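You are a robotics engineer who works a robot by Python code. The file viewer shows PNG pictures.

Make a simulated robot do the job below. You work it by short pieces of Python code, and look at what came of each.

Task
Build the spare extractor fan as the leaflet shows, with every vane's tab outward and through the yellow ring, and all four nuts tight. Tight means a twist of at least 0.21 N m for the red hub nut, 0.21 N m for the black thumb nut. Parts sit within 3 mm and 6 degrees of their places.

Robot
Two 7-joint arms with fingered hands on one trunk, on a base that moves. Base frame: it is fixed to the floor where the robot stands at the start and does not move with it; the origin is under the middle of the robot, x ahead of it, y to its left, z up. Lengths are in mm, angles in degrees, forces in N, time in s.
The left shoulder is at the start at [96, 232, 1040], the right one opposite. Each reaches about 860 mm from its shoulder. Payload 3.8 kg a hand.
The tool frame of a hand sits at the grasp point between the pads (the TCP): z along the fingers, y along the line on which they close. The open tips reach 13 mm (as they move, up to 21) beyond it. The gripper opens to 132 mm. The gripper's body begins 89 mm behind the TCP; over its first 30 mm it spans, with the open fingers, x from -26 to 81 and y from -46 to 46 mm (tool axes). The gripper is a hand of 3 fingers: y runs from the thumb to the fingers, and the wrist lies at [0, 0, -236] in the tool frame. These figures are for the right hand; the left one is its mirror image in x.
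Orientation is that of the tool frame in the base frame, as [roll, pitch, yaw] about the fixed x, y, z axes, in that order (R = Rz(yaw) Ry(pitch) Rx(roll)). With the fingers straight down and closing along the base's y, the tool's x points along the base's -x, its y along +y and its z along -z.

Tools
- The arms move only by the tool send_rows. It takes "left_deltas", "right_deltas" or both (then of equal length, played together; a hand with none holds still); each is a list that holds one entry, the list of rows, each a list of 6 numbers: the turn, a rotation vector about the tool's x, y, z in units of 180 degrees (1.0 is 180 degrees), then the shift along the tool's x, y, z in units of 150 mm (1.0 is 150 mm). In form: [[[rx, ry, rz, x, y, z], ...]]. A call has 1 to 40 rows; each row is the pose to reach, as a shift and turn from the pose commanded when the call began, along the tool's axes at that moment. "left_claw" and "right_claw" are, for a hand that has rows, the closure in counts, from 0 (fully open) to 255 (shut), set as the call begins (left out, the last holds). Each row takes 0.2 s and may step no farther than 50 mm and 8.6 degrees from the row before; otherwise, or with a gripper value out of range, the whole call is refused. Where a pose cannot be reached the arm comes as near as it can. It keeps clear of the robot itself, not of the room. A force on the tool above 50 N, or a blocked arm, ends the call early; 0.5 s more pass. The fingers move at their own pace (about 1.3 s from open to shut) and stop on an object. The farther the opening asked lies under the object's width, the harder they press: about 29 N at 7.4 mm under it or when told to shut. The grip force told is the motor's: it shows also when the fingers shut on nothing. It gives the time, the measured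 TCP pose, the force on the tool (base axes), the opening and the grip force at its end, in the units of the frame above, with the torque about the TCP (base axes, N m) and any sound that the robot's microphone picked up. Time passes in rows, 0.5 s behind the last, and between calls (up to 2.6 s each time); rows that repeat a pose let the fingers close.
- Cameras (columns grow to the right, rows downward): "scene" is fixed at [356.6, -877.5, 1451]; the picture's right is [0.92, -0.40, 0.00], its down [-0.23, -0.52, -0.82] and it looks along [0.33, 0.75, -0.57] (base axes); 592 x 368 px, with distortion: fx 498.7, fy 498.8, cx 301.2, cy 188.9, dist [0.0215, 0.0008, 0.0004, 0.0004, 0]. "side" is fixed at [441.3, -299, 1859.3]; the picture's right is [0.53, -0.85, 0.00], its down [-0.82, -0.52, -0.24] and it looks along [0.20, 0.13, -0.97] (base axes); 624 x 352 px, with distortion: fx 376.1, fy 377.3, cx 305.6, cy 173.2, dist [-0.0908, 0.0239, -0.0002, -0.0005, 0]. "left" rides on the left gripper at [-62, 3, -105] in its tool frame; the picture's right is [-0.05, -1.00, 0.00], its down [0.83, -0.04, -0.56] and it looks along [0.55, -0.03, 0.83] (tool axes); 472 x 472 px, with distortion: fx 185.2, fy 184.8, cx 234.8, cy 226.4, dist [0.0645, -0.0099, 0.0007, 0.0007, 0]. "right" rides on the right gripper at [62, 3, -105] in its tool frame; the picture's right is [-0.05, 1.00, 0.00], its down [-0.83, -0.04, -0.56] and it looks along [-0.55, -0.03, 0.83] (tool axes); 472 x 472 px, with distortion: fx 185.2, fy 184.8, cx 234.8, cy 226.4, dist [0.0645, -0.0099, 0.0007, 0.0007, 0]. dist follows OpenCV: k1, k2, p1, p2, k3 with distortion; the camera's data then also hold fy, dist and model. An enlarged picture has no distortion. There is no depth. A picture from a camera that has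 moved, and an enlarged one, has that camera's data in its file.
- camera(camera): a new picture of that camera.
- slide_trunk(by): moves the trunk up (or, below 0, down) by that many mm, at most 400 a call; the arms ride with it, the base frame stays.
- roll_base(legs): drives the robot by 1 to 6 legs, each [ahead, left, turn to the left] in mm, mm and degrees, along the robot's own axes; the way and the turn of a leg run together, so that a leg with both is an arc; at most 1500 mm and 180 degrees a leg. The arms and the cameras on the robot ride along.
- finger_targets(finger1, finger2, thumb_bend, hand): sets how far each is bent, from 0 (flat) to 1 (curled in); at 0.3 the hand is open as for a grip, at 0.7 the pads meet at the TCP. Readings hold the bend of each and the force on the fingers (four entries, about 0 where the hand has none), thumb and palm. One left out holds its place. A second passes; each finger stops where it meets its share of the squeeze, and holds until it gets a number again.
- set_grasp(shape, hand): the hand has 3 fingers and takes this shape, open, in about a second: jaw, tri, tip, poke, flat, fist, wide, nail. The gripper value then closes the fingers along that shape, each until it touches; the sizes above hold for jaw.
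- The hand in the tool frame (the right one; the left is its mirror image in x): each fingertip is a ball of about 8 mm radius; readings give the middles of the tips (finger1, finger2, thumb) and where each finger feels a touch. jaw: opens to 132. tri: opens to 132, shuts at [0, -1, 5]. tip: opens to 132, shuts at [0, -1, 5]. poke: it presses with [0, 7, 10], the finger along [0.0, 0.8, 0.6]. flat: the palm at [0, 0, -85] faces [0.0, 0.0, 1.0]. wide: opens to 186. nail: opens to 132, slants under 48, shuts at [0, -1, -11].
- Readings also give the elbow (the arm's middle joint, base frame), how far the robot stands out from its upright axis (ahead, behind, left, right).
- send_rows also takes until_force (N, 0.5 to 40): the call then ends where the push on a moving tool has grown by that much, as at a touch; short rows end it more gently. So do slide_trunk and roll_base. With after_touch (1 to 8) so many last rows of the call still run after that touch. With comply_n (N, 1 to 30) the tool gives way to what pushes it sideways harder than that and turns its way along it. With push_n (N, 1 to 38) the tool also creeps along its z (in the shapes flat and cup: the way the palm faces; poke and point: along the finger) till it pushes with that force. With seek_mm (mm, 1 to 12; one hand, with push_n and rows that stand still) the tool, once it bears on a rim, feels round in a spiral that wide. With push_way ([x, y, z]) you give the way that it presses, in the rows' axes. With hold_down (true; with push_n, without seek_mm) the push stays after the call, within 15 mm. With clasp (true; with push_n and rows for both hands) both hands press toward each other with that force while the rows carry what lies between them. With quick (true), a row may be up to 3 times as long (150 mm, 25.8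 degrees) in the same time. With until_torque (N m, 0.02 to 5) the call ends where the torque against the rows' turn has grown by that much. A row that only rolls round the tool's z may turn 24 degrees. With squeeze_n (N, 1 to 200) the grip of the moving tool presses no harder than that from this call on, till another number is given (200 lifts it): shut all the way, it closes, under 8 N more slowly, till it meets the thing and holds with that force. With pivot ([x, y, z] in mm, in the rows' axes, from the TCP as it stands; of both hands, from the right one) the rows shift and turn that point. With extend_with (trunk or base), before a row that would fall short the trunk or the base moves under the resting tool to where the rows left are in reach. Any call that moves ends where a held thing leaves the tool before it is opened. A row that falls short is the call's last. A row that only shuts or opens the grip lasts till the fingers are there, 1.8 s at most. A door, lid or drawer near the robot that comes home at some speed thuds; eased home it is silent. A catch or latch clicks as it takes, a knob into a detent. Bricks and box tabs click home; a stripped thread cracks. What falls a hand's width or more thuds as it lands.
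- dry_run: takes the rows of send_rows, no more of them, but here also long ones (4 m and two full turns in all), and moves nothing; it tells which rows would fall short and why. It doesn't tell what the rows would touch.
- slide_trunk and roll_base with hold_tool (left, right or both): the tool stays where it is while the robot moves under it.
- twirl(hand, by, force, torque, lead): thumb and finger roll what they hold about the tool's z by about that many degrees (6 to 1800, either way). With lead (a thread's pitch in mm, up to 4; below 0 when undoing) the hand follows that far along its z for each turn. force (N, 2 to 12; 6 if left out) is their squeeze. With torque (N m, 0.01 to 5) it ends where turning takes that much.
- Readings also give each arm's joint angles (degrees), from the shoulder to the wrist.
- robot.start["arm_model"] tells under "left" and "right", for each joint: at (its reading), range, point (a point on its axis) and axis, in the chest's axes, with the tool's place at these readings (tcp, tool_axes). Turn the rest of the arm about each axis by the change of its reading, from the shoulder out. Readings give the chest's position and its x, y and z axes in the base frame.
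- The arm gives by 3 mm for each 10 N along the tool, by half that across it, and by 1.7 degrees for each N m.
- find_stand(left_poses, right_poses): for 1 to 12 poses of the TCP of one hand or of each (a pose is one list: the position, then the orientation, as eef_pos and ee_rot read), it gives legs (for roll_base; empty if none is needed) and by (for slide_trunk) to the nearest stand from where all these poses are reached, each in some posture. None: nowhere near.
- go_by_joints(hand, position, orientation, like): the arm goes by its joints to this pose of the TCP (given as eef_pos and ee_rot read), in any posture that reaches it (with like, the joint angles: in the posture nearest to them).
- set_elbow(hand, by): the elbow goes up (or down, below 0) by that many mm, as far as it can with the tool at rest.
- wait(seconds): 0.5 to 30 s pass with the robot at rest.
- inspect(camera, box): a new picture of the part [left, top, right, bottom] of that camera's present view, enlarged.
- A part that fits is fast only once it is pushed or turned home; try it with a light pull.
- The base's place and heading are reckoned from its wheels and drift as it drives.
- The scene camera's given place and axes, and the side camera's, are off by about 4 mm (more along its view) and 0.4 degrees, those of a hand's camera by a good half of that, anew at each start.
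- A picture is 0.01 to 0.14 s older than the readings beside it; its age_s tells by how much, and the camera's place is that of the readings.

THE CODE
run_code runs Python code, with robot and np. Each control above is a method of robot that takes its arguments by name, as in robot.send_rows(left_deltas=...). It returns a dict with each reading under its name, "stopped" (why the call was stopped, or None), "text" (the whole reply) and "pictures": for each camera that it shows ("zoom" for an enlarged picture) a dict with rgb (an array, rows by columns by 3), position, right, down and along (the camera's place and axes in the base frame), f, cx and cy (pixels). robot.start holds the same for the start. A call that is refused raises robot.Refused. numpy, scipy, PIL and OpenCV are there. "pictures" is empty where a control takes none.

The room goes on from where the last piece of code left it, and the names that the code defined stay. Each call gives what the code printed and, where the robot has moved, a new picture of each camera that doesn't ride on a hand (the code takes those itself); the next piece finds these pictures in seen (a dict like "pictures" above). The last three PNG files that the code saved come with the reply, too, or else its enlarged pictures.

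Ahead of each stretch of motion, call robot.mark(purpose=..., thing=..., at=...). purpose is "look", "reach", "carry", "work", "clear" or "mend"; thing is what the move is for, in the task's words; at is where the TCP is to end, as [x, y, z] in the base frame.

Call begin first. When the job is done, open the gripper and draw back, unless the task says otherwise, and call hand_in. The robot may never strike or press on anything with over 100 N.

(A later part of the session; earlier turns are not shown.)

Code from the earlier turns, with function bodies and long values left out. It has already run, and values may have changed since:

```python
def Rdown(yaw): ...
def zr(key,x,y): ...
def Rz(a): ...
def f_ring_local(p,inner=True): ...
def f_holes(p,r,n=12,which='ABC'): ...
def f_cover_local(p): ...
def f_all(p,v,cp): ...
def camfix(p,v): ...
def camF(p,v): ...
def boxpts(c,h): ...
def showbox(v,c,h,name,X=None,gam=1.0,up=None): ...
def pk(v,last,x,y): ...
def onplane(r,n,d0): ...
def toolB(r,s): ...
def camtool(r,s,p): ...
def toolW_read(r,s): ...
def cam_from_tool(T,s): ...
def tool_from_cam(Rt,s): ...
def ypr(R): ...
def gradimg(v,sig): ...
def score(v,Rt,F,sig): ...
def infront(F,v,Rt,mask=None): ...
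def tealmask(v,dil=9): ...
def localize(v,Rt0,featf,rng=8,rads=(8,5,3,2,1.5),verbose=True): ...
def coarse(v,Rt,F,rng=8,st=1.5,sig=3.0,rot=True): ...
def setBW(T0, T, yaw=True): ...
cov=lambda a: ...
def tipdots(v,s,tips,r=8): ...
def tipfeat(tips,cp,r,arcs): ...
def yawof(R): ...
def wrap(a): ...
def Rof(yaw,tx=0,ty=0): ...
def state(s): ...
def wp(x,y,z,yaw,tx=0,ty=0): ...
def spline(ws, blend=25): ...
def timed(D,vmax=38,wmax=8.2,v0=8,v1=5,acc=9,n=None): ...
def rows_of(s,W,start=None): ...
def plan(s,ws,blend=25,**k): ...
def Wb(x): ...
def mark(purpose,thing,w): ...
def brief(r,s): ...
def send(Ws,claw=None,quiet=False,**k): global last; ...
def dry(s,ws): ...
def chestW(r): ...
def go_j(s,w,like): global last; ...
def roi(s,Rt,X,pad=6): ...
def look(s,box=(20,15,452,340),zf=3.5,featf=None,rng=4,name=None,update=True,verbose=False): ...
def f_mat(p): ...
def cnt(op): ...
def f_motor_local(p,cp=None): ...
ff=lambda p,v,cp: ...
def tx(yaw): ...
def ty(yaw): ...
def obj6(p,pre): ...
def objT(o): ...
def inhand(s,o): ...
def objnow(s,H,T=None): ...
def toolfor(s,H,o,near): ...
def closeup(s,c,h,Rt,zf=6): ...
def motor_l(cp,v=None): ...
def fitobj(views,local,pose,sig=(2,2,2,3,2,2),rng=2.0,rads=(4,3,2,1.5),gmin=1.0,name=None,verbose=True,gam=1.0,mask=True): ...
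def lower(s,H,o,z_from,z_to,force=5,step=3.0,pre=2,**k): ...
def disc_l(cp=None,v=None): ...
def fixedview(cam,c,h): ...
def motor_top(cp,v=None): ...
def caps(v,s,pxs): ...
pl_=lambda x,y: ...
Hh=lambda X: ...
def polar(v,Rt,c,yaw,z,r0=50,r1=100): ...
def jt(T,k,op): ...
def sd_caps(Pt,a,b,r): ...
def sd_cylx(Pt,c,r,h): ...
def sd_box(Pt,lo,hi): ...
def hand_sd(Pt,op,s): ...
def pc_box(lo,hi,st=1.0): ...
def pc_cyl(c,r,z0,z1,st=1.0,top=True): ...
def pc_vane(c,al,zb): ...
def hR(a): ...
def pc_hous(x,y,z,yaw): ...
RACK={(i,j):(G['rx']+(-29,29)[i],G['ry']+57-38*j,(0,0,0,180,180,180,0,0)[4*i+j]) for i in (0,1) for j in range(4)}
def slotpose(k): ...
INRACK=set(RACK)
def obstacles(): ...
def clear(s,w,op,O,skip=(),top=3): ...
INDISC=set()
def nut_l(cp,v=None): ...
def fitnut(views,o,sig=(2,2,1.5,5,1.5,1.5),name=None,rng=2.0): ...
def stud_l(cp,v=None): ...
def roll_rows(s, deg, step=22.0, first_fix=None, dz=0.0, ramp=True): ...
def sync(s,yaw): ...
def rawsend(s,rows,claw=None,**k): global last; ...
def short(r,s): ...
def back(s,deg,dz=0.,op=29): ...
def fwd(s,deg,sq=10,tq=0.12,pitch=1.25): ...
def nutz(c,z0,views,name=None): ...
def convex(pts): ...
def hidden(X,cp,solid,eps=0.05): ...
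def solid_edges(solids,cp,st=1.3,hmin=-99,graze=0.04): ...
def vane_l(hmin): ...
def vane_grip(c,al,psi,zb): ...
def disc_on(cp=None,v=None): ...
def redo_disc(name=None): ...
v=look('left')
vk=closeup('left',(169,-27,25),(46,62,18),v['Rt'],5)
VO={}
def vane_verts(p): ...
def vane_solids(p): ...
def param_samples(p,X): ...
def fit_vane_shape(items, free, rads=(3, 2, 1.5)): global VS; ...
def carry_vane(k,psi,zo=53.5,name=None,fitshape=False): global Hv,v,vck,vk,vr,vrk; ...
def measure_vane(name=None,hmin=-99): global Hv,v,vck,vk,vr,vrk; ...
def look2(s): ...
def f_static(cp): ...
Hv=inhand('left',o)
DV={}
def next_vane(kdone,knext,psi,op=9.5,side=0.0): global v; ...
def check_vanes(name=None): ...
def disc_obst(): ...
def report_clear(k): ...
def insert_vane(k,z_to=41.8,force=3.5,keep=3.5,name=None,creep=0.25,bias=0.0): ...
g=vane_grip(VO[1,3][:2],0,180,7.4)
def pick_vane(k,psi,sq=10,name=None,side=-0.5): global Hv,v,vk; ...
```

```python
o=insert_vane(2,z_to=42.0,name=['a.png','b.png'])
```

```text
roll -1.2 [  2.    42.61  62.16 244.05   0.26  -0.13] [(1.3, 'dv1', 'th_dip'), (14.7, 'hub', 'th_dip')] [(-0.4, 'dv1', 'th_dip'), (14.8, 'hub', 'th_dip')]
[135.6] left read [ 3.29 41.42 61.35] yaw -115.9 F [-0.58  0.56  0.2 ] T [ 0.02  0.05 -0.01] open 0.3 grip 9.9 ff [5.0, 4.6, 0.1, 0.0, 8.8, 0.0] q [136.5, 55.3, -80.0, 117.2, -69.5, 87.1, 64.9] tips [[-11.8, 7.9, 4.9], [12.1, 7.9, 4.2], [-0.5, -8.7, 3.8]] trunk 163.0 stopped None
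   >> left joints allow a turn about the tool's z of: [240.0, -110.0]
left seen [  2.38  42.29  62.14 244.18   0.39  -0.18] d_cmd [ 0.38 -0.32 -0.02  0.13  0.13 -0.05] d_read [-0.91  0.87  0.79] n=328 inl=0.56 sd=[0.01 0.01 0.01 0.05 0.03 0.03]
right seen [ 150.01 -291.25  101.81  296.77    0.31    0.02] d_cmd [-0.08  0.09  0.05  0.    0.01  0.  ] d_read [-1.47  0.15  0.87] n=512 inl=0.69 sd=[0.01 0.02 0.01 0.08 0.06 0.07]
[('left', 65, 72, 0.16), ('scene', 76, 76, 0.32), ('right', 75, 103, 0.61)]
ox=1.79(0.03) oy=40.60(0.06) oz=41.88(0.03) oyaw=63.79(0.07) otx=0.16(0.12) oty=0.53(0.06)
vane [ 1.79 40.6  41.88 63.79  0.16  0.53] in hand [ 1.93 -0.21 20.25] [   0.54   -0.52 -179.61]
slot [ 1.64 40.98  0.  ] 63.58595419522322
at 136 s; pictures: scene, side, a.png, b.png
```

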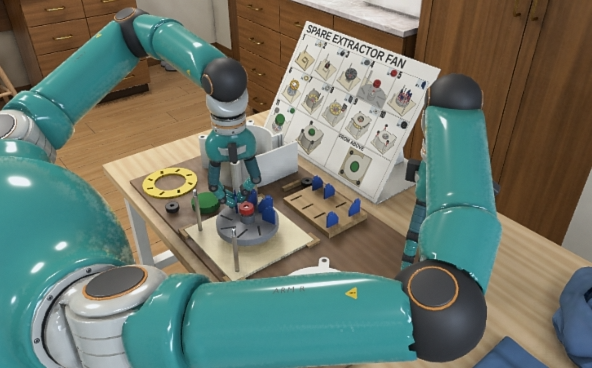

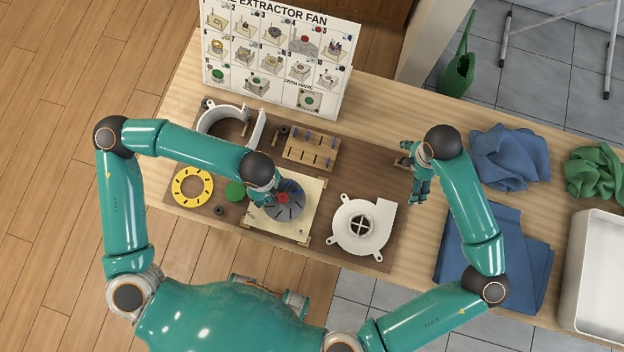

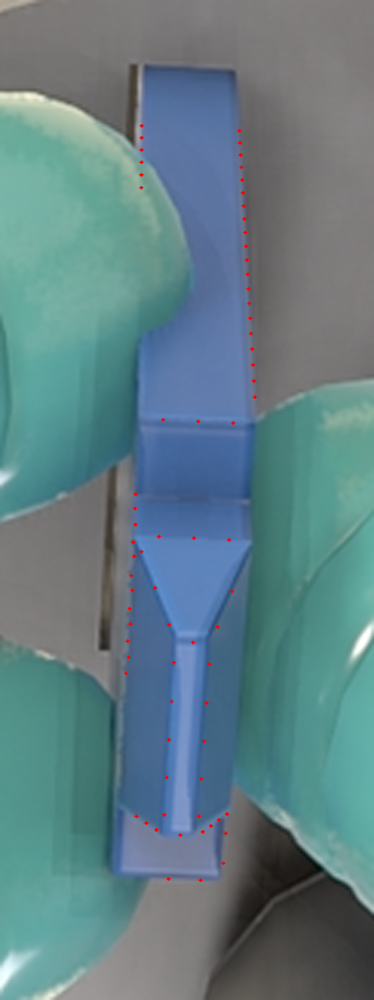

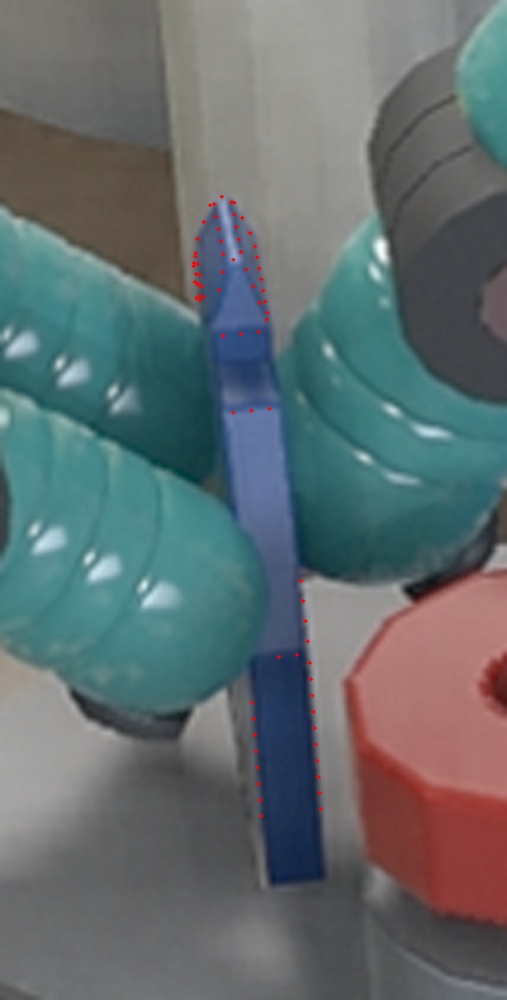

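```python
next_vane(2,(1,3),180,op=8.5,side=0.5)
check_vanes()
assert all(abs(o_[2]-39.3)<0.7 for o_ in DV.values())
o=pick_vane((1,3),180)
o=carry_vane(3,288.5,zo=53.5,name=['a.png','b.png','c.png']); print(slotpose(3))
```

```text
left seen [199.48 -85.01  62.21 179.73   0.12   0.03] d_cmd [ 0.13 -1.38  1.21 -0.27  0.12  0.03] d_read [-0.72  0.31  0.96] n=450 inl=0.62 sd=[0.01 0.01 0.01 0.04 0.03 0.05]
right seen [ 150.18 -291.19  101.72  296.8     0.3     0.04] d_cmd [ 0.16  0.06 -0.09  0.03 -0.01  0.02] d_read [-1.41  0.23  0.88] n=445 inl=0.71 sd=[0.01 0.02 0.01 0.1  0.07 0.08]
disc [ 0.66  0.01 36.31 -1.36 -0.03 -0.03]
0 [ 41.95  -1.12  39.28 334.31   0.19  -0.16] d [ 0.25 -0.15] 0.7
1 [30.02 28.1  39.23 18.66 -0.27 -0.09] d [-0.35 -0.24] 0.0
2 [ 1.49 40.82 39.3  64.21 -0.06  0.16] d [-0.14 -0.23] 0.6
7 [ 28.75 -30.1   39.45 288.57  -0.03   0.27] d [-0.25 -0.41] -0.1
[142.1] left read [200.98 -83.14  28.35] yaw -179.8 F [-0.64 -0.45 -0.7 ] T [-0.03  0.01 -0.01] open 1.2 grip 10.0 ff [3.7, 3.5, 0.1, 0.1, 7.0, 0.0] q [131.9, 18.2, -79.6, 44.8, -80.5, 93.7, -34.9] tips [[-12.2, 8.6, 4.7], [11.3, 7.5, 4.4], [-0.2, -8.5, 3.7]] trunk 163.0 stopped None
   >> left joints allow a turn about the tool's z of: [130.0, -210.0]
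left seen [199.48 -83.3   28.4  180.25   0.08   0.08] d_cmd [ 0.13  0.82 -0.7   0.25  0.08  0.08] d_read [-1.5  -0.16  0.06] n=273 inl=0.57 sd=[0.02 0.01 0.01 0.04 0.04 0.05]
[('left', 97, 100, 0.35), ('scene', 68, 83, 0.17)]
ox=198.52(0.09) oy=-84.24(0.04) oz=7.71(0.05) oyaw=-0.64(0.11) otx=-1.21(0.07) oty=-0.56(0.18)
vane [198.52 -84.24   7.71  -0.64  -1.21  -0.56] in hand [ 0.93 -0.96 20.69]
left seen [-29.81  30.49  73.32 289.46   0.16  -0.07] d_cmd [-0.92  0.22 -0.87 -0.06  0.16 -0.07] d_read [-2.4   1.7  -0.13] n=376 inl=0.56 sd=[0.01 0.01 0.01 0.04 0.03 0.05]
right seen [ 150.15 -291.3   101.92  296.77    0.32   -0.01] d_cmd [-0.03 -0.11  0.2  -0.03  0.02 -0.04] d_read [-1.54  0.15  0.87] n=469 inl=0.72 sd=[0.01 0.02 0.01 0.09 0.06 0.07]
[('left', 85, 89, 0.69), ('scene', 127, 141, 0.47), ('right', 110, 145, 0.38)]
ox=-27.81(0.02) oy=29.70(0.03) oz=53.44(0.03) oyaw=109.03(0.06) otx=0.59(0.06) oty=-3.45(0.04)
vane [-27.81  29.7   53.44 109.03   0.59  -3.45] in hand [ 1.46 -1.59 19.87] [  -3.34   -0.72 -179.56]
(array([-27.68,  29.71,   0.  ]), np.float64(108.62436346301179))
at 147 s; pictures: scene, side, a.png, b.png, c.png
```

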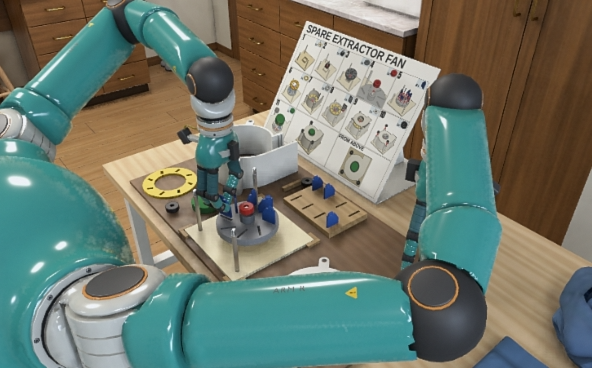

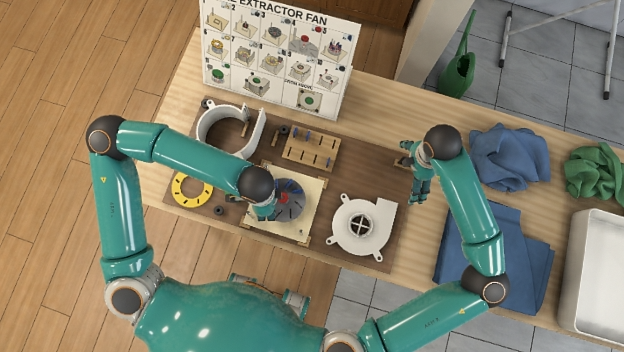

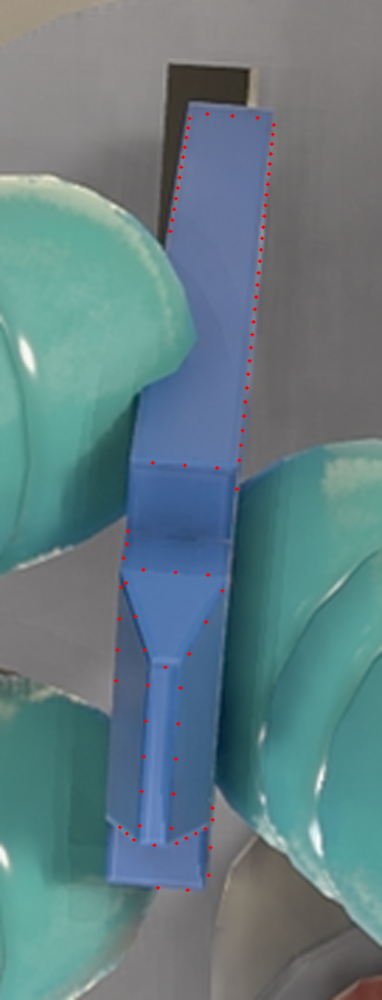

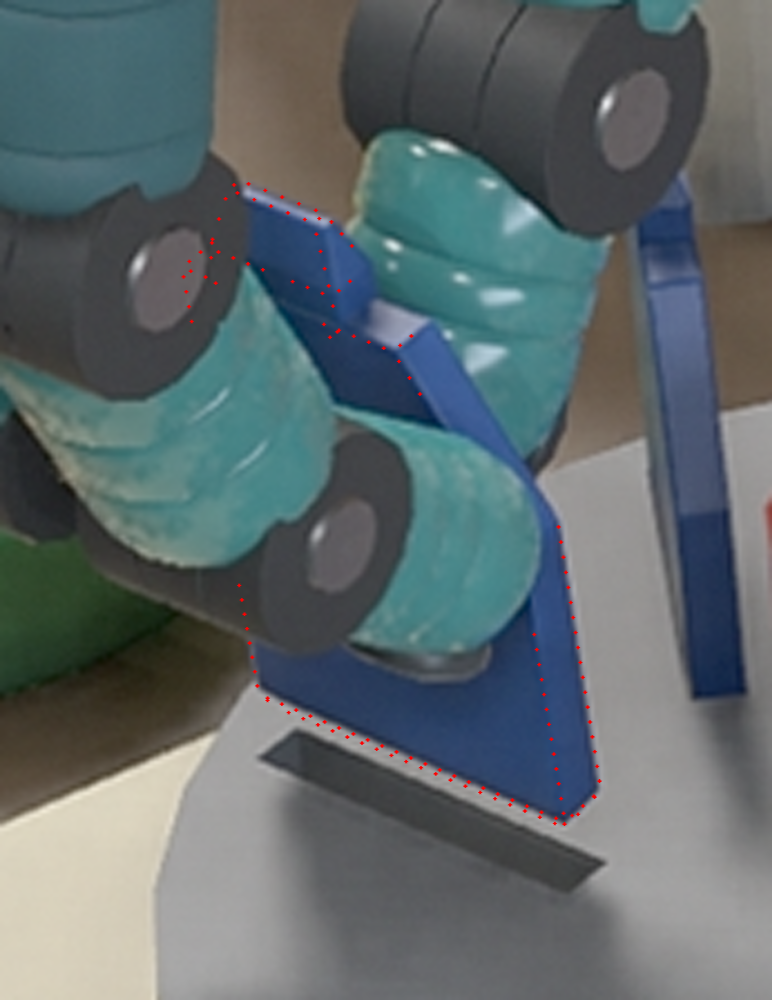

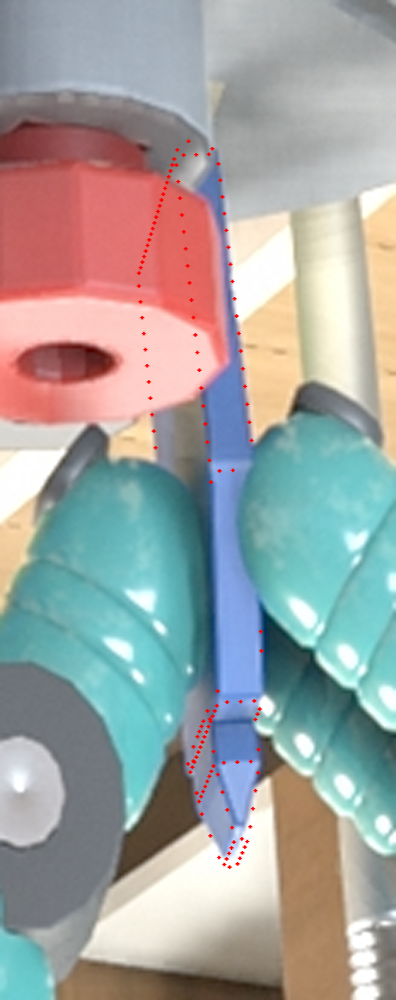

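```python
o=insert_vane(3,z_to=42.0,name=['a.png','b.png'])
```

```text
roll -3.3 [-28.67  30.65  61.89 289.06   0.66   0.22] [(1.4, 'dv2', 'th_dip'), (14.2, 'hub', 'th_dip')] [(-0.3, 'dv2', 'th_dip'), (14.2, 'hub', 'th_dip')]
[148.3] left read [-27.13  30.26  61.45] yaw -70.8 F [-1.17 -0.52  0.3 ] T [-0.04  0.05 -0.01] open 1.2 grip 9.5 ff [4.5, 4.6, 0.0, 0.0, 8.2, 0.0] q [142.7, 54.4, -85.2, 121.6, -66.4, 81.2, 114.2] tips [[-12.2, 8.6, 4.7], [11.3, 7.5, 4.4], [0.0, -8.5, 4.3]] trunk 163.0 stopped None
   >> left joints allow a turn about the tool's z of: [290.0, -70.0]
left seen [-28.68  30.81  62.12 289.39   0.12  -0.03] d_cmd [-0.01  0.16  0.23  0.33 -0.54 -0.25] d_read [-1.55  0.55  0.67] n=380 inl=0.51 sd=[0.01 0.01 0.01 0.04 0.03 0.05]
right seen [ 150.03 -291.26  101.85  296.78    0.31    0.02] d_cmd [-0.11  0.04 -0.07  0.01 -0.02  0.02] d_read [-1.46  0.14  0.9 ] n=463 inl=0.69 sd=[0.01 0.02 0.01 0.09 0.06 0.08]
[('left', 66, 72, 0.15), ('scene', 60, 72, 0.39), ('right', 67, 90, 0.44)]
ox=-27.58(0.03) oy=29.67(0.06) oz=42.00(0.04) oyaw=108.92(0.08) otx=-0.41(0.11) oty=-0.12(0.06)
vane [-27.58  29.67  42.   108.92  -0.41  -0.12] in hand [ 1.48 -0.63 20.12] [   0.09   -0.52 -179.53]
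slot [-27.68  29.71   0.  ] 108.62436346301179
at 148 s; pictures: scene, side, a.png, b.png
```

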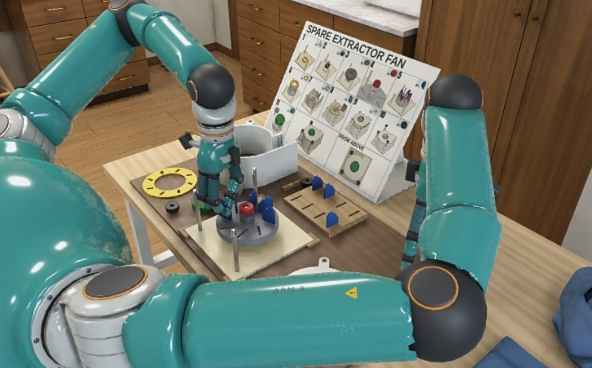

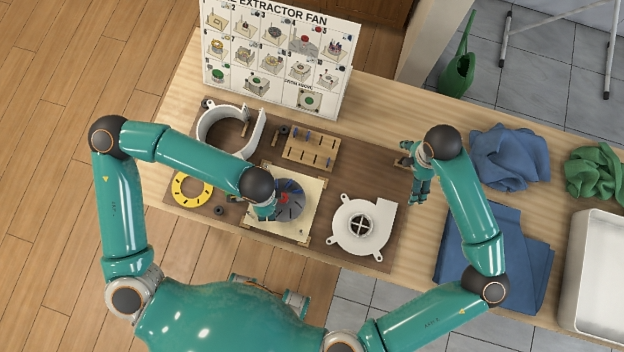

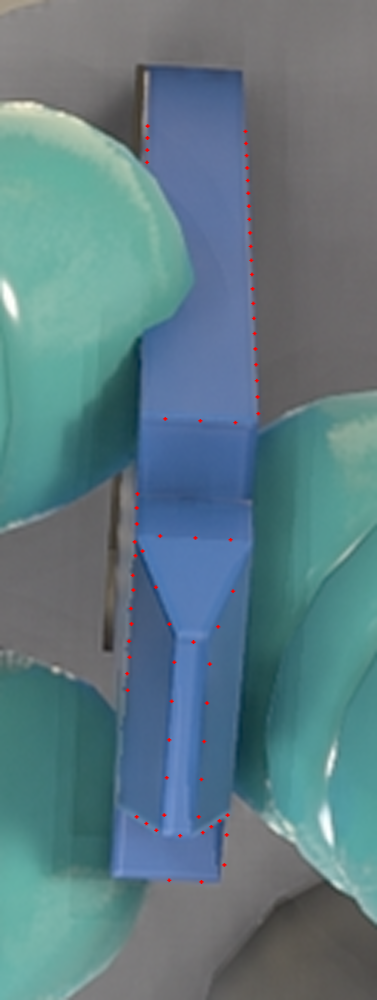

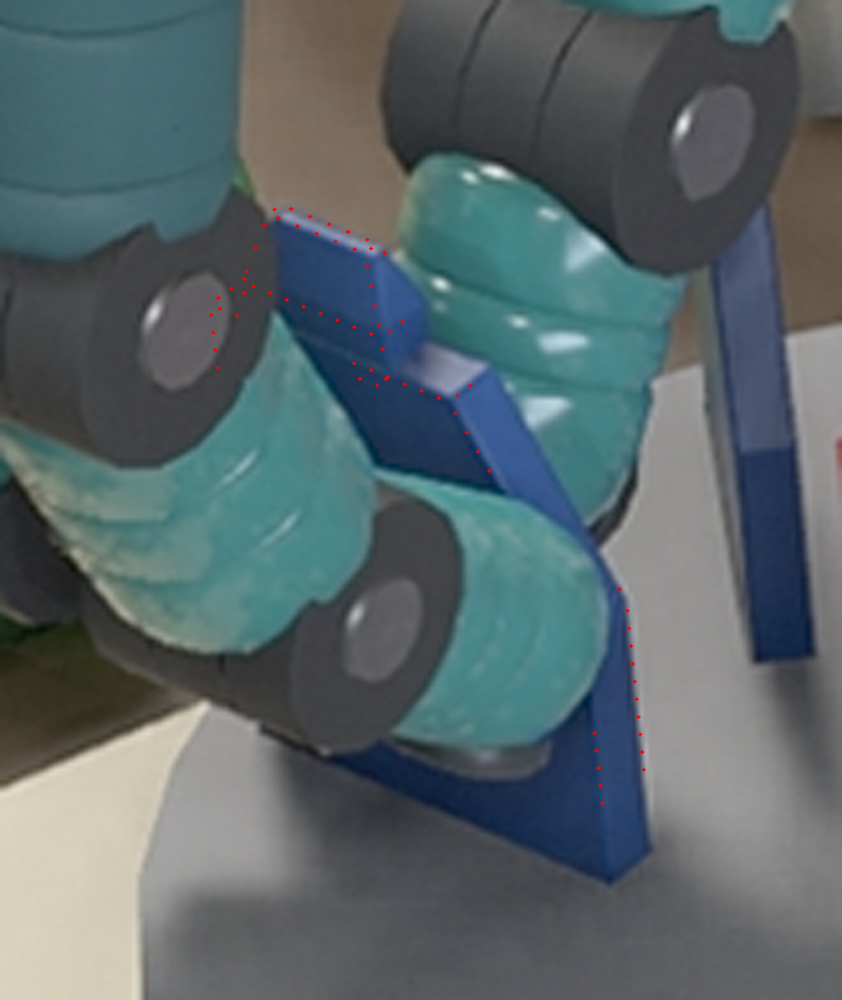

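```python
def next_vane(kdone,knext,psi,op=9.5,side=0.0,zc=113):
    global v
    w0=state('left'); g=vane_grip(VO[knext][:2],RACK[knext][2],psi,7.4); mark('reach','vane',g)
    w1=w0.copy(); w1[:3]+=side*ty(w0[3])
    W=np.vstack([[w1],plan('left',[np.r_[w1[:2],w1[2]+18,w1[3:]],np.r_[w1[:2],zc,w1[3],0,0],np.r_[g[:2],zc-6,psi,0,0],np.r_[g[:2],61,psi,0,0]],blend=[1,20,32],v0=4,v1=3,acc=9)])
    O=disc_obst(); print('path',min(clear('left',w,op,O,top=1)+[(99,)] for w in W[5:]))
    send({'left':W},claw={'left':cnt(op)},quiet=True); INDISC.add(kdone)
    v=look('left',rng=3)
S0V=0.4
next_vane(3,(1,0),180,op=8.5,side=0.5)
check_vanes(['c.png'])
assert all(abs(o_[2]-39.3)<0.7 for o_ in DV.values())
o=pick_vane((1,0),180,name=['a.png','b.png'])
```

```text
path [(8.7, 'postA', 'fb_tip'), (99,)]
left seen [198.8   28.76  59.97 179.66   0.27   0.21] d_cmd [ 0.98 -1.63 -1.03 -0.34  0.27  0.21] d_read [-0.15  1.27  0.13] n=477 inl=0.43 sd=[0.02 0.01 0.01 0.05 0.05 0.07]
right seen [ 150.22 -291.26  101.73  296.78    0.29    0.05] d_cmd [ 0.19  0.   -0.12  0.   -0.01  0.03] d_read [-1.46  0.19  0.88] n=453 inl=0.75 sd=[0.01 0.02 0.01 0.09 0.06 0.08]
disc [ 0.66  0.05 36.29 -1.33 -0.05 -0.01]
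0 [ 41.93  -1.07  39.27 334.39   0.19  -0.04] d [ 0.23 -0.16] 0.7
1 [30.05 28.21 39.24 18.78 -0.16 -0.05] d [-0.31 -0.18] 0.1
2 [ 1.56 40.99 39.28 64.29  0.27  0.06] d [-0.05 -0.1 ] 0.6
3 [-27.74  29.29  39.32 108.75  -0.15   0.29] d [-0.05 -0.46] 0.1
7 [ 28.79 -30.05  39.43 288.54   0.07   0.19] d [-0.21 -0.4 ] -0.1
[155.7] left read [198.78  30.01  28.65] yaw -179.8 F [-0.27 -0.24  0.1 ] T [-0.01 -0.02 -0.02] open 2.1 grip 10.5 ff [3.4, 3.1, 0.0, 0.0, 6.4, 0.1] q [126.7, 39.5, -78.2, 69.4, -81.1, 92.9, -32.2] tips [[-11.8, 7.9, 5.5], [11.9, 7.8, 5.0], [0.2, -9.6, 2.8]] trunk 163.0 stopped None
   >> left joints allow a turn about the tool's z of: [140.0, -210.0]
left seen [198.34  30.61  29.54 180.22  -0.07  -0.28] d_cmd [ 0.52  0.72  0.44  0.22 -0.07 -0.28] d_read [-0.44  0.6   0.9 ] n=254 inl=0.54 sd=[0.02 0.01 0.01 0.05 0.06 0.08]
[('left', 97, 104, 0.26), ('scene', 65, 83, 0.41)]
ox=198.67(0.09) oy=29.84(0.04) oz=7.96(0.05) oyaw=179.11(0.09) otx=-0.29(0.09) oty=-0.97(0.19)
vane [198.67  29.84   7.96 179.11  -0.29  -0.97] in hand [-0.22 -0.74 21.59]
at 156 s; pictures: scene, side, c.png, a.png, b.png
```

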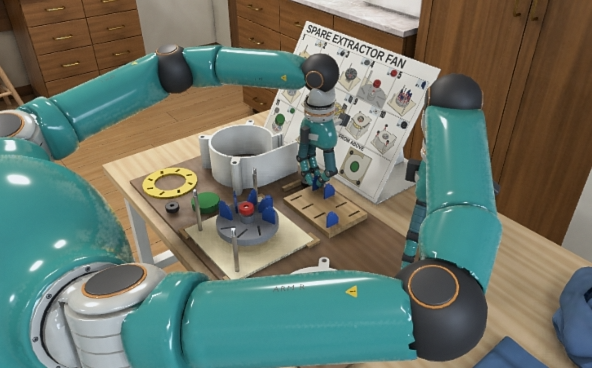

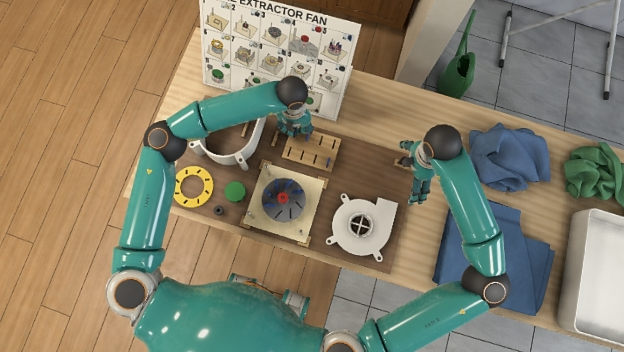

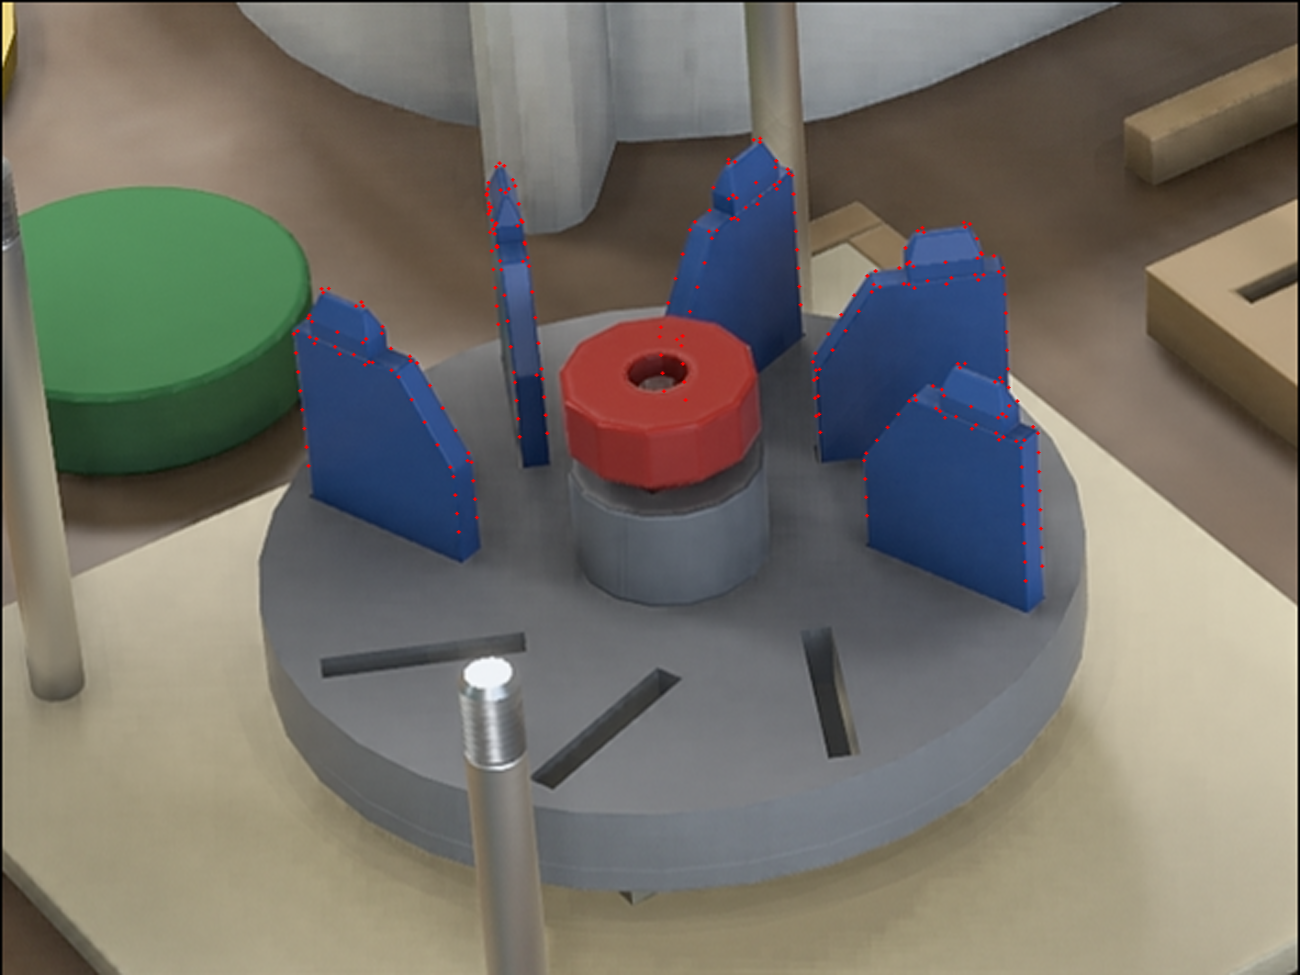

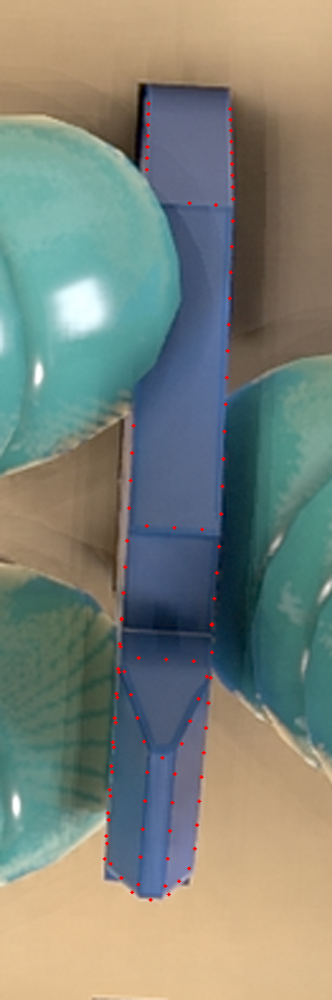

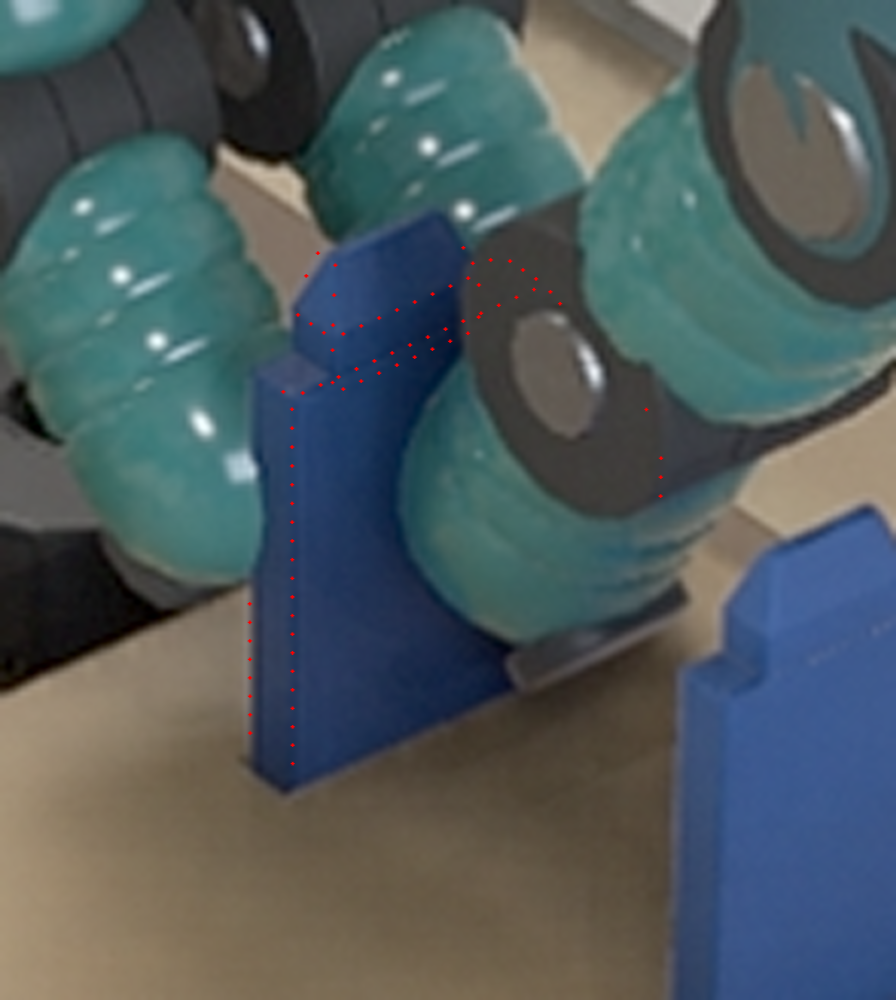

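```python
def carry_vane(k,psi,zo=53.5,name=None,zc=119):
    c,al=slotpose(k); w0=state('left'); wt=toolfor('left',Hv,[c[0],c[1],zo,al,0,0],psi); wt[4:]=0; wt[:3]=np.r_[c[:2],zo]-Rdown(wt[3])@Hv[1]
    mark('carry','vane',wt-[0,0,12,0,0,0]); print('clear at hover',clear('left',wt,1,disc_obst()))
    send({'left':plan('left',[np.r_[w0[:2],w0[2]+20,w0[3:]],np.r_[w0[:2],zc,w0[3:]],np.r_[wt[:2],zc,wt[3:]],wt],blend=[1,38,20],v0=3.5,v1=3,acc=9)},quiet=True)
    return measure_vane(name)
o=carry_vane(6,243.6,name=['a.png','b.png','c.png']); print(slotpose(6))
```

```text
clear at hover [(4.9, 'hub', 'fb_tip'), (9.6, 'dv7', 'th_dip'), (33.8, 'postC', 'fa_pip')]
left seen [ -2.67 -40.39  75.31 244.53   0.15   0.23] d_cmd [-1.61  0.49  0.22 -0.22  0.15  0.23] d_read [-2.74  0.35  0.46] n=259 inl=0.57 sd=[0.01 0.02 0.01 0.07 0.05 0.05]
right seen [ 150.12 -291.33  101.74  296.78    0.31    0.02] d_cmd [-0.1  -0.07  0.01 -0.01  0.02 -0.02] d_read [-1.47  0.09  0.89] n=433 inl=0.69 sd=[0.01 0.02 0.01 0.09 0.06 0.07]
[('left', 90, 100, 0.2), ('scene', 90, 92, 0.44), ('right', 159, 178, 0.29)]
ox=-1.80(0.01) oy=-40.68(0.03) oz=54.62(0.02) oyaw=-116.04(0.05) otx=-0.84(0.06) oty=-1.25(0.04)
vane [  -1.8   -40.68   54.62 -116.04   -0.84   -1.25] in hand [-0.1  -1.01 20.68] [-1.76 -0.26  0.57]
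(array([ -0.3 , -40.99,   0.  ]), np.float64(243.64617413394242))
at 159 s; pictures: scene, side, a.png, b.png, c.png
```

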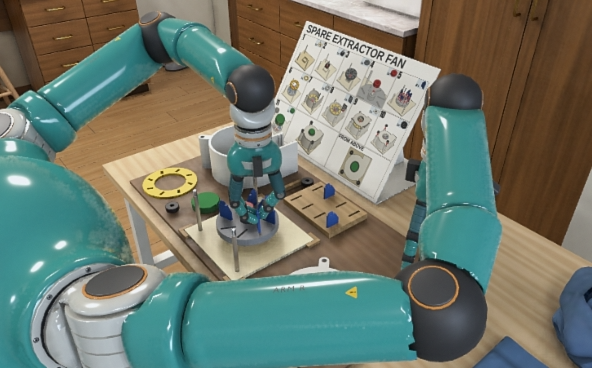

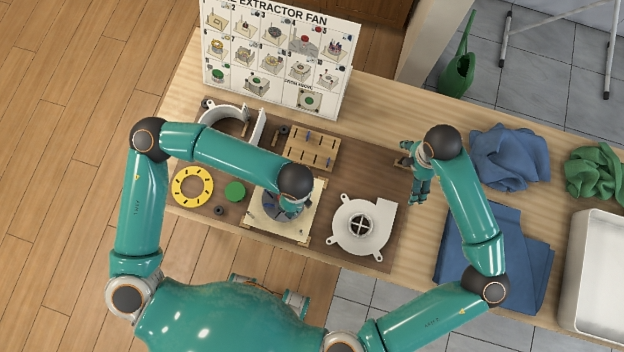

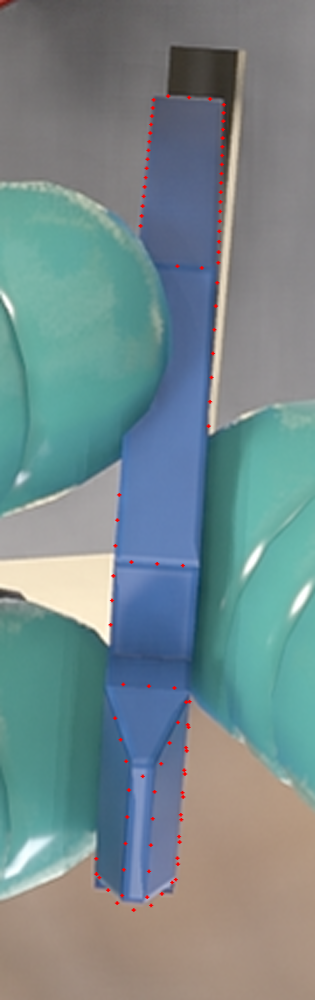

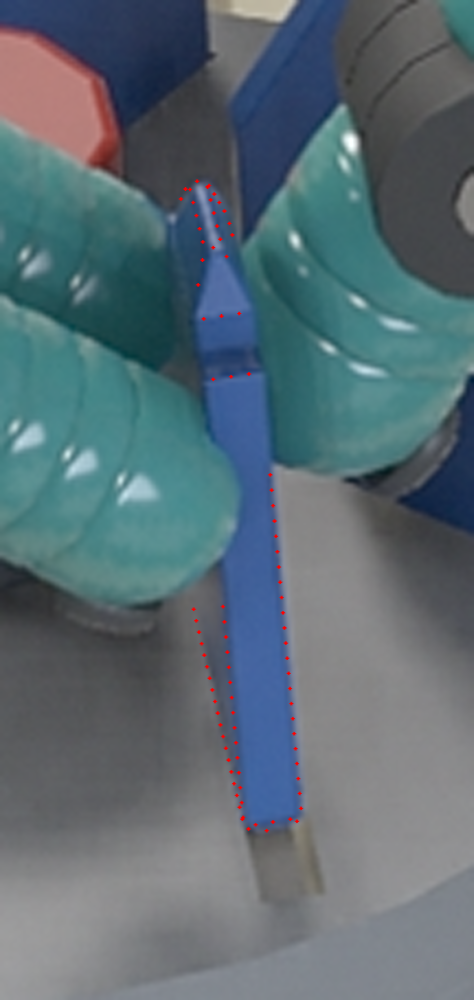

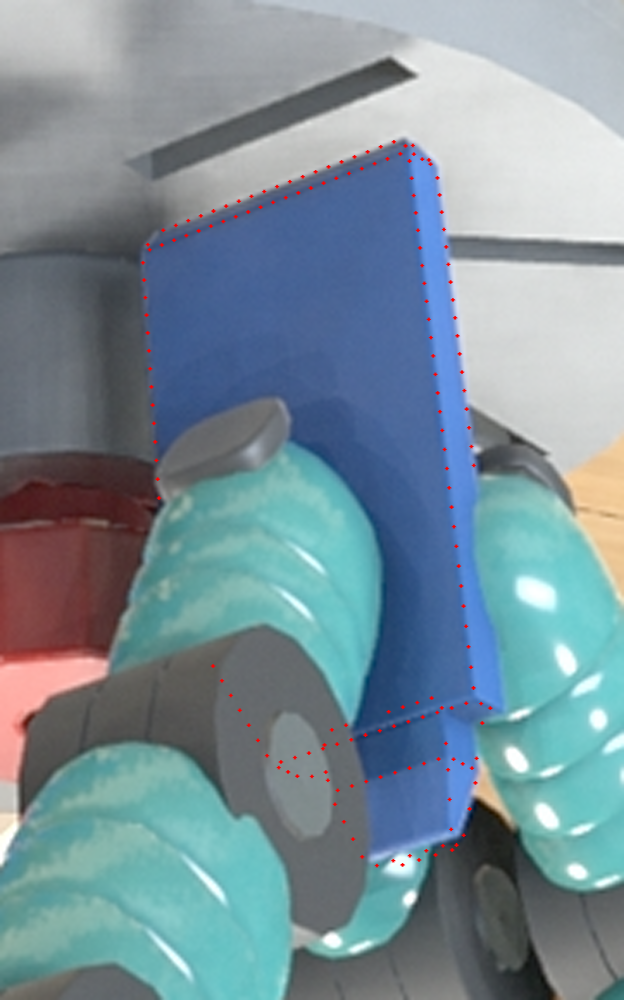

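```python
o=insert_vane(6,z_to=41.3,name=['a.png','b.png'])
```

```text
roll 1.8 [ -0.84 -40.95  61.98 244.22   0.22  -0.11] [(1.9, 'hub', 'fb_dip'), (3.7, 'dv7', 'th_dip')] [(2.8, 'hub', 'fb_dip'), (3.1, 'dv7', 'th_dip')]
[160.9] left read [  0.06 -41.57  61.05] yaw -115.5 F [-1.26 -0.08  0.5 ] T [-0.01  0.    0.03] open 2.0 grip 10.2 ff [4.4, 4.6, 0.0, 0.0, 8.8, 0.1] q [138.3, 40.7, -80.0, 106.6, -70.1, 86.3, 69.4] tips [[-11.8, 7.9, 5.5], [11.8, 7.9, 4.2], [-0.3, -8.5, 3.9]] trunk 163.0 stopped None
   >> left joints allow a turn about the tool's z of: [240.0, -120.0]
left seen [ -1.23 -40.88  61.96 244.5   -0.12  -0.15] d_cmd [-0.39  0.06 -0.01  0.29 -0.34 -0.04] d_read [-1.28  0.69  0.92] n=239 inl=0.56 sd=[0.01 0.02 0.01 0.07 0.05 0.04]
right seen [ 150.17 -291.24  101.75  296.79    0.31    0.05] d_cmd [ 0.05  0.09  0.01  0.01 -0.    0.03] d_read [-1.41  0.18  0.8 ] n=411 inl=0.71 sd=[0.01 0.02 0.01 0.09 0.06 0.07]
[('left', 74, 81, 0.43), ('scene', 42, 57, 0.65), ('right', 80, 97, 0.28)]
ox=-0.39(0.03) oy=-41.49(0.05) oz=40.98(0.03) oyaw=-115.43(0.08) otx=-1.74(0.11) oty=-1.04(0.07)
vane [  -0.39  -41.49   40.98 -115.43   -1.74   -1.04] in hand [ 0.17 -0.94 20.98] [-1.5  -1.09 -0.06]
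slot [ -0.3  -40.99   0.  ] 243.64617413394242
at 161 s; pictures: scene, side, a.png, b.png
```

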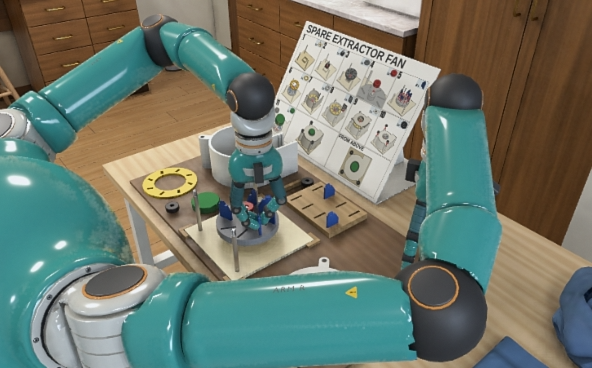

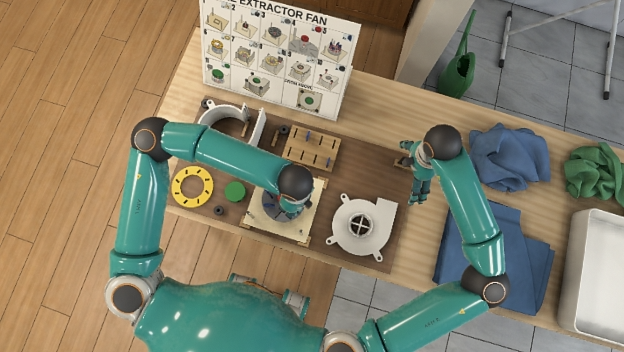

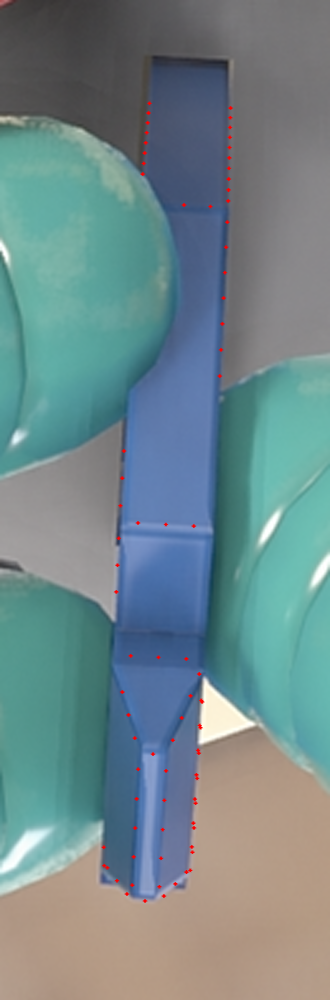

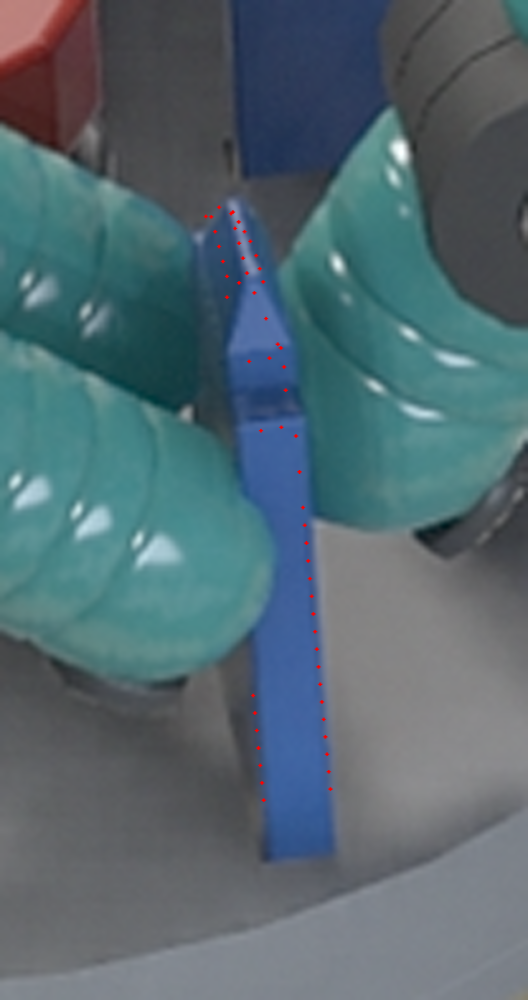

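```python
S0V=0.7
next_vane(6,(1,1),180,op=8.5,side=0.0)
check_vanes()
assert all(abs(o_[2]-39.3)<0.7 for o_ in DV.values())
o=pick_vane((1,1),180)
o=carry_vane(5,198.6,name=['a.png','b.png','c.png']); print(slotpose(5))
```

```text
path [(53.3, 'postA', 'fb_dip'), (99,)]
left seen [199.72  -8.26  60.9  179.98  -0.11   0.01] d_cmd [ 2.27 -0.66 -0.1  -0.02 -0.11  0.01] d_read [-0.32  0.72  1.15] n=389 inl=0.40 sd=[0.02 0.01 0.01 0.06 0.04 0.08]
right seen [ 150.22 -291.23  101.72  296.79    0.31    0.05] d_cmd [ 0.04  0.01 -0.03 -0.   -0.   -0.01] d_read [-1.37  0.2   0.88] n=425 inl=0.67 sd=[0.01 0.02 0.01 0.09 0.06 0.08]
disc [ 0.66  0.   36.32 -1.23 -0.03 -0.02]
0 [ 41.94  -0.96  39.34 334.42   0.43  -0.04] d [ 0.24 -0.08] 0.7
1 [30.   28.22 39.28 18.85 -0.14 -0.09] d [-0.31 -0.18] 0.1
2 [ 1.51 40.94 39.33 64.24  0.44 -0.03] d [-0.03 -0.1 ] 0.5
3 [-27.78  29.16  39.35 108.95  -0.22   0.24] d [-0.05 -0.48] 0.2
6 [ -0.24 -41.09  39.28 243.28  -0.     0.09] d [-0.02 -0.05] -0.5
7 [ 28.88 -30.03  39.42 288.7    0.01   0.11] d [-0.18 -0.39] -0.0
[167.3] left read [197.47  -9.34  29.75] yaw 179.9 F [-0.21  0.78  0.4 ] T [ 0.05  0.03 -0.04] open 0.4 grip 10.2 ff [3.9, 3.8, 0.0, 0.1, 6.9, 0.0] q [128.1, 33.1, -77.6, 63.5, -81.6, 93.8, -31.7] tips [[-11.6, 8.8, 5.9], [12.6, 7.8, 5.0], [-0.4, -8.7, 4.2]] trunk 163.0 stopped None
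   >> left joints allow a turn about the tool's z of: [140.0, -210.0]
left seen [197.32  -8.39  30.13 179.92   0.05  -0.04] d_cmd [-0.13 -0.29  1.03 -0.08  0.05 -0.04] d_read [-0.15  0.95  0.38] n=180 inl=0.46 sd=[0.02 0.02 0.01 0.06 0.07 0.07]
[('left', 95, 99, 0.23), ('scene', 68, 92, 0.22)]
ox=198.21(0.07) oy=-8.58(0.03) oz=7.39(0.05) oyaw=179.90(0.06) otx=2.38(0.06) oty=0.48(0.15)
vane [198.21  -8.58   7.39 179.9    2.38   0.48] in hand [-0.88 -0.21 22.73]
clear at hover [(5.9, 'hub', 'fb_tip'), (10.9, 'dv6', 'th_dip'), (24.8, 'dv3', 'fb_dip')]
left seen [-30.19 -27.85  75.13 198.82   0.59   0.11] d_cmd [-0.3   0.63 -1.1   0.05  0.59  0.11] d_read [-1.23  0.95  0.19] n=238 inl=0.56 sd=[0.02 0.01 0.01 0.08 0.05 0.03]
right seen [ 150.21 -291.2   101.78  296.79    0.3     0.05] d_cmd [-0.    0.02  0.06  0.   -0.    0.01] d_read [-1.4   0.12  0.84] n=395 inl=0.67 sd=[0.01 0.02 0.01 0.09 0.06 0.08]
[('left', 95, 104, 0.26), ('scene', 150, 164, 0.59), ('right', 106, 128, 0.32)]
ox=-28.79(0.02) oy=-28.43(0.02) oz=53.23(0.02) oyaw=-162.46(0.07) otx=-1.35(0.05) oty=-0.47(0.06)
vane [ -28.79  -28.43   53.23 -162.46   -1.35   -0.47] in hand [-1.11 -1.22 21.89] [-2.02 -0.08  1.28]
(array([-28.99, -28.39,   0.  ]), np.float64(198.74673936492093))
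at 170 s; pictures: scene, side, a.png, b.png, c.png
```

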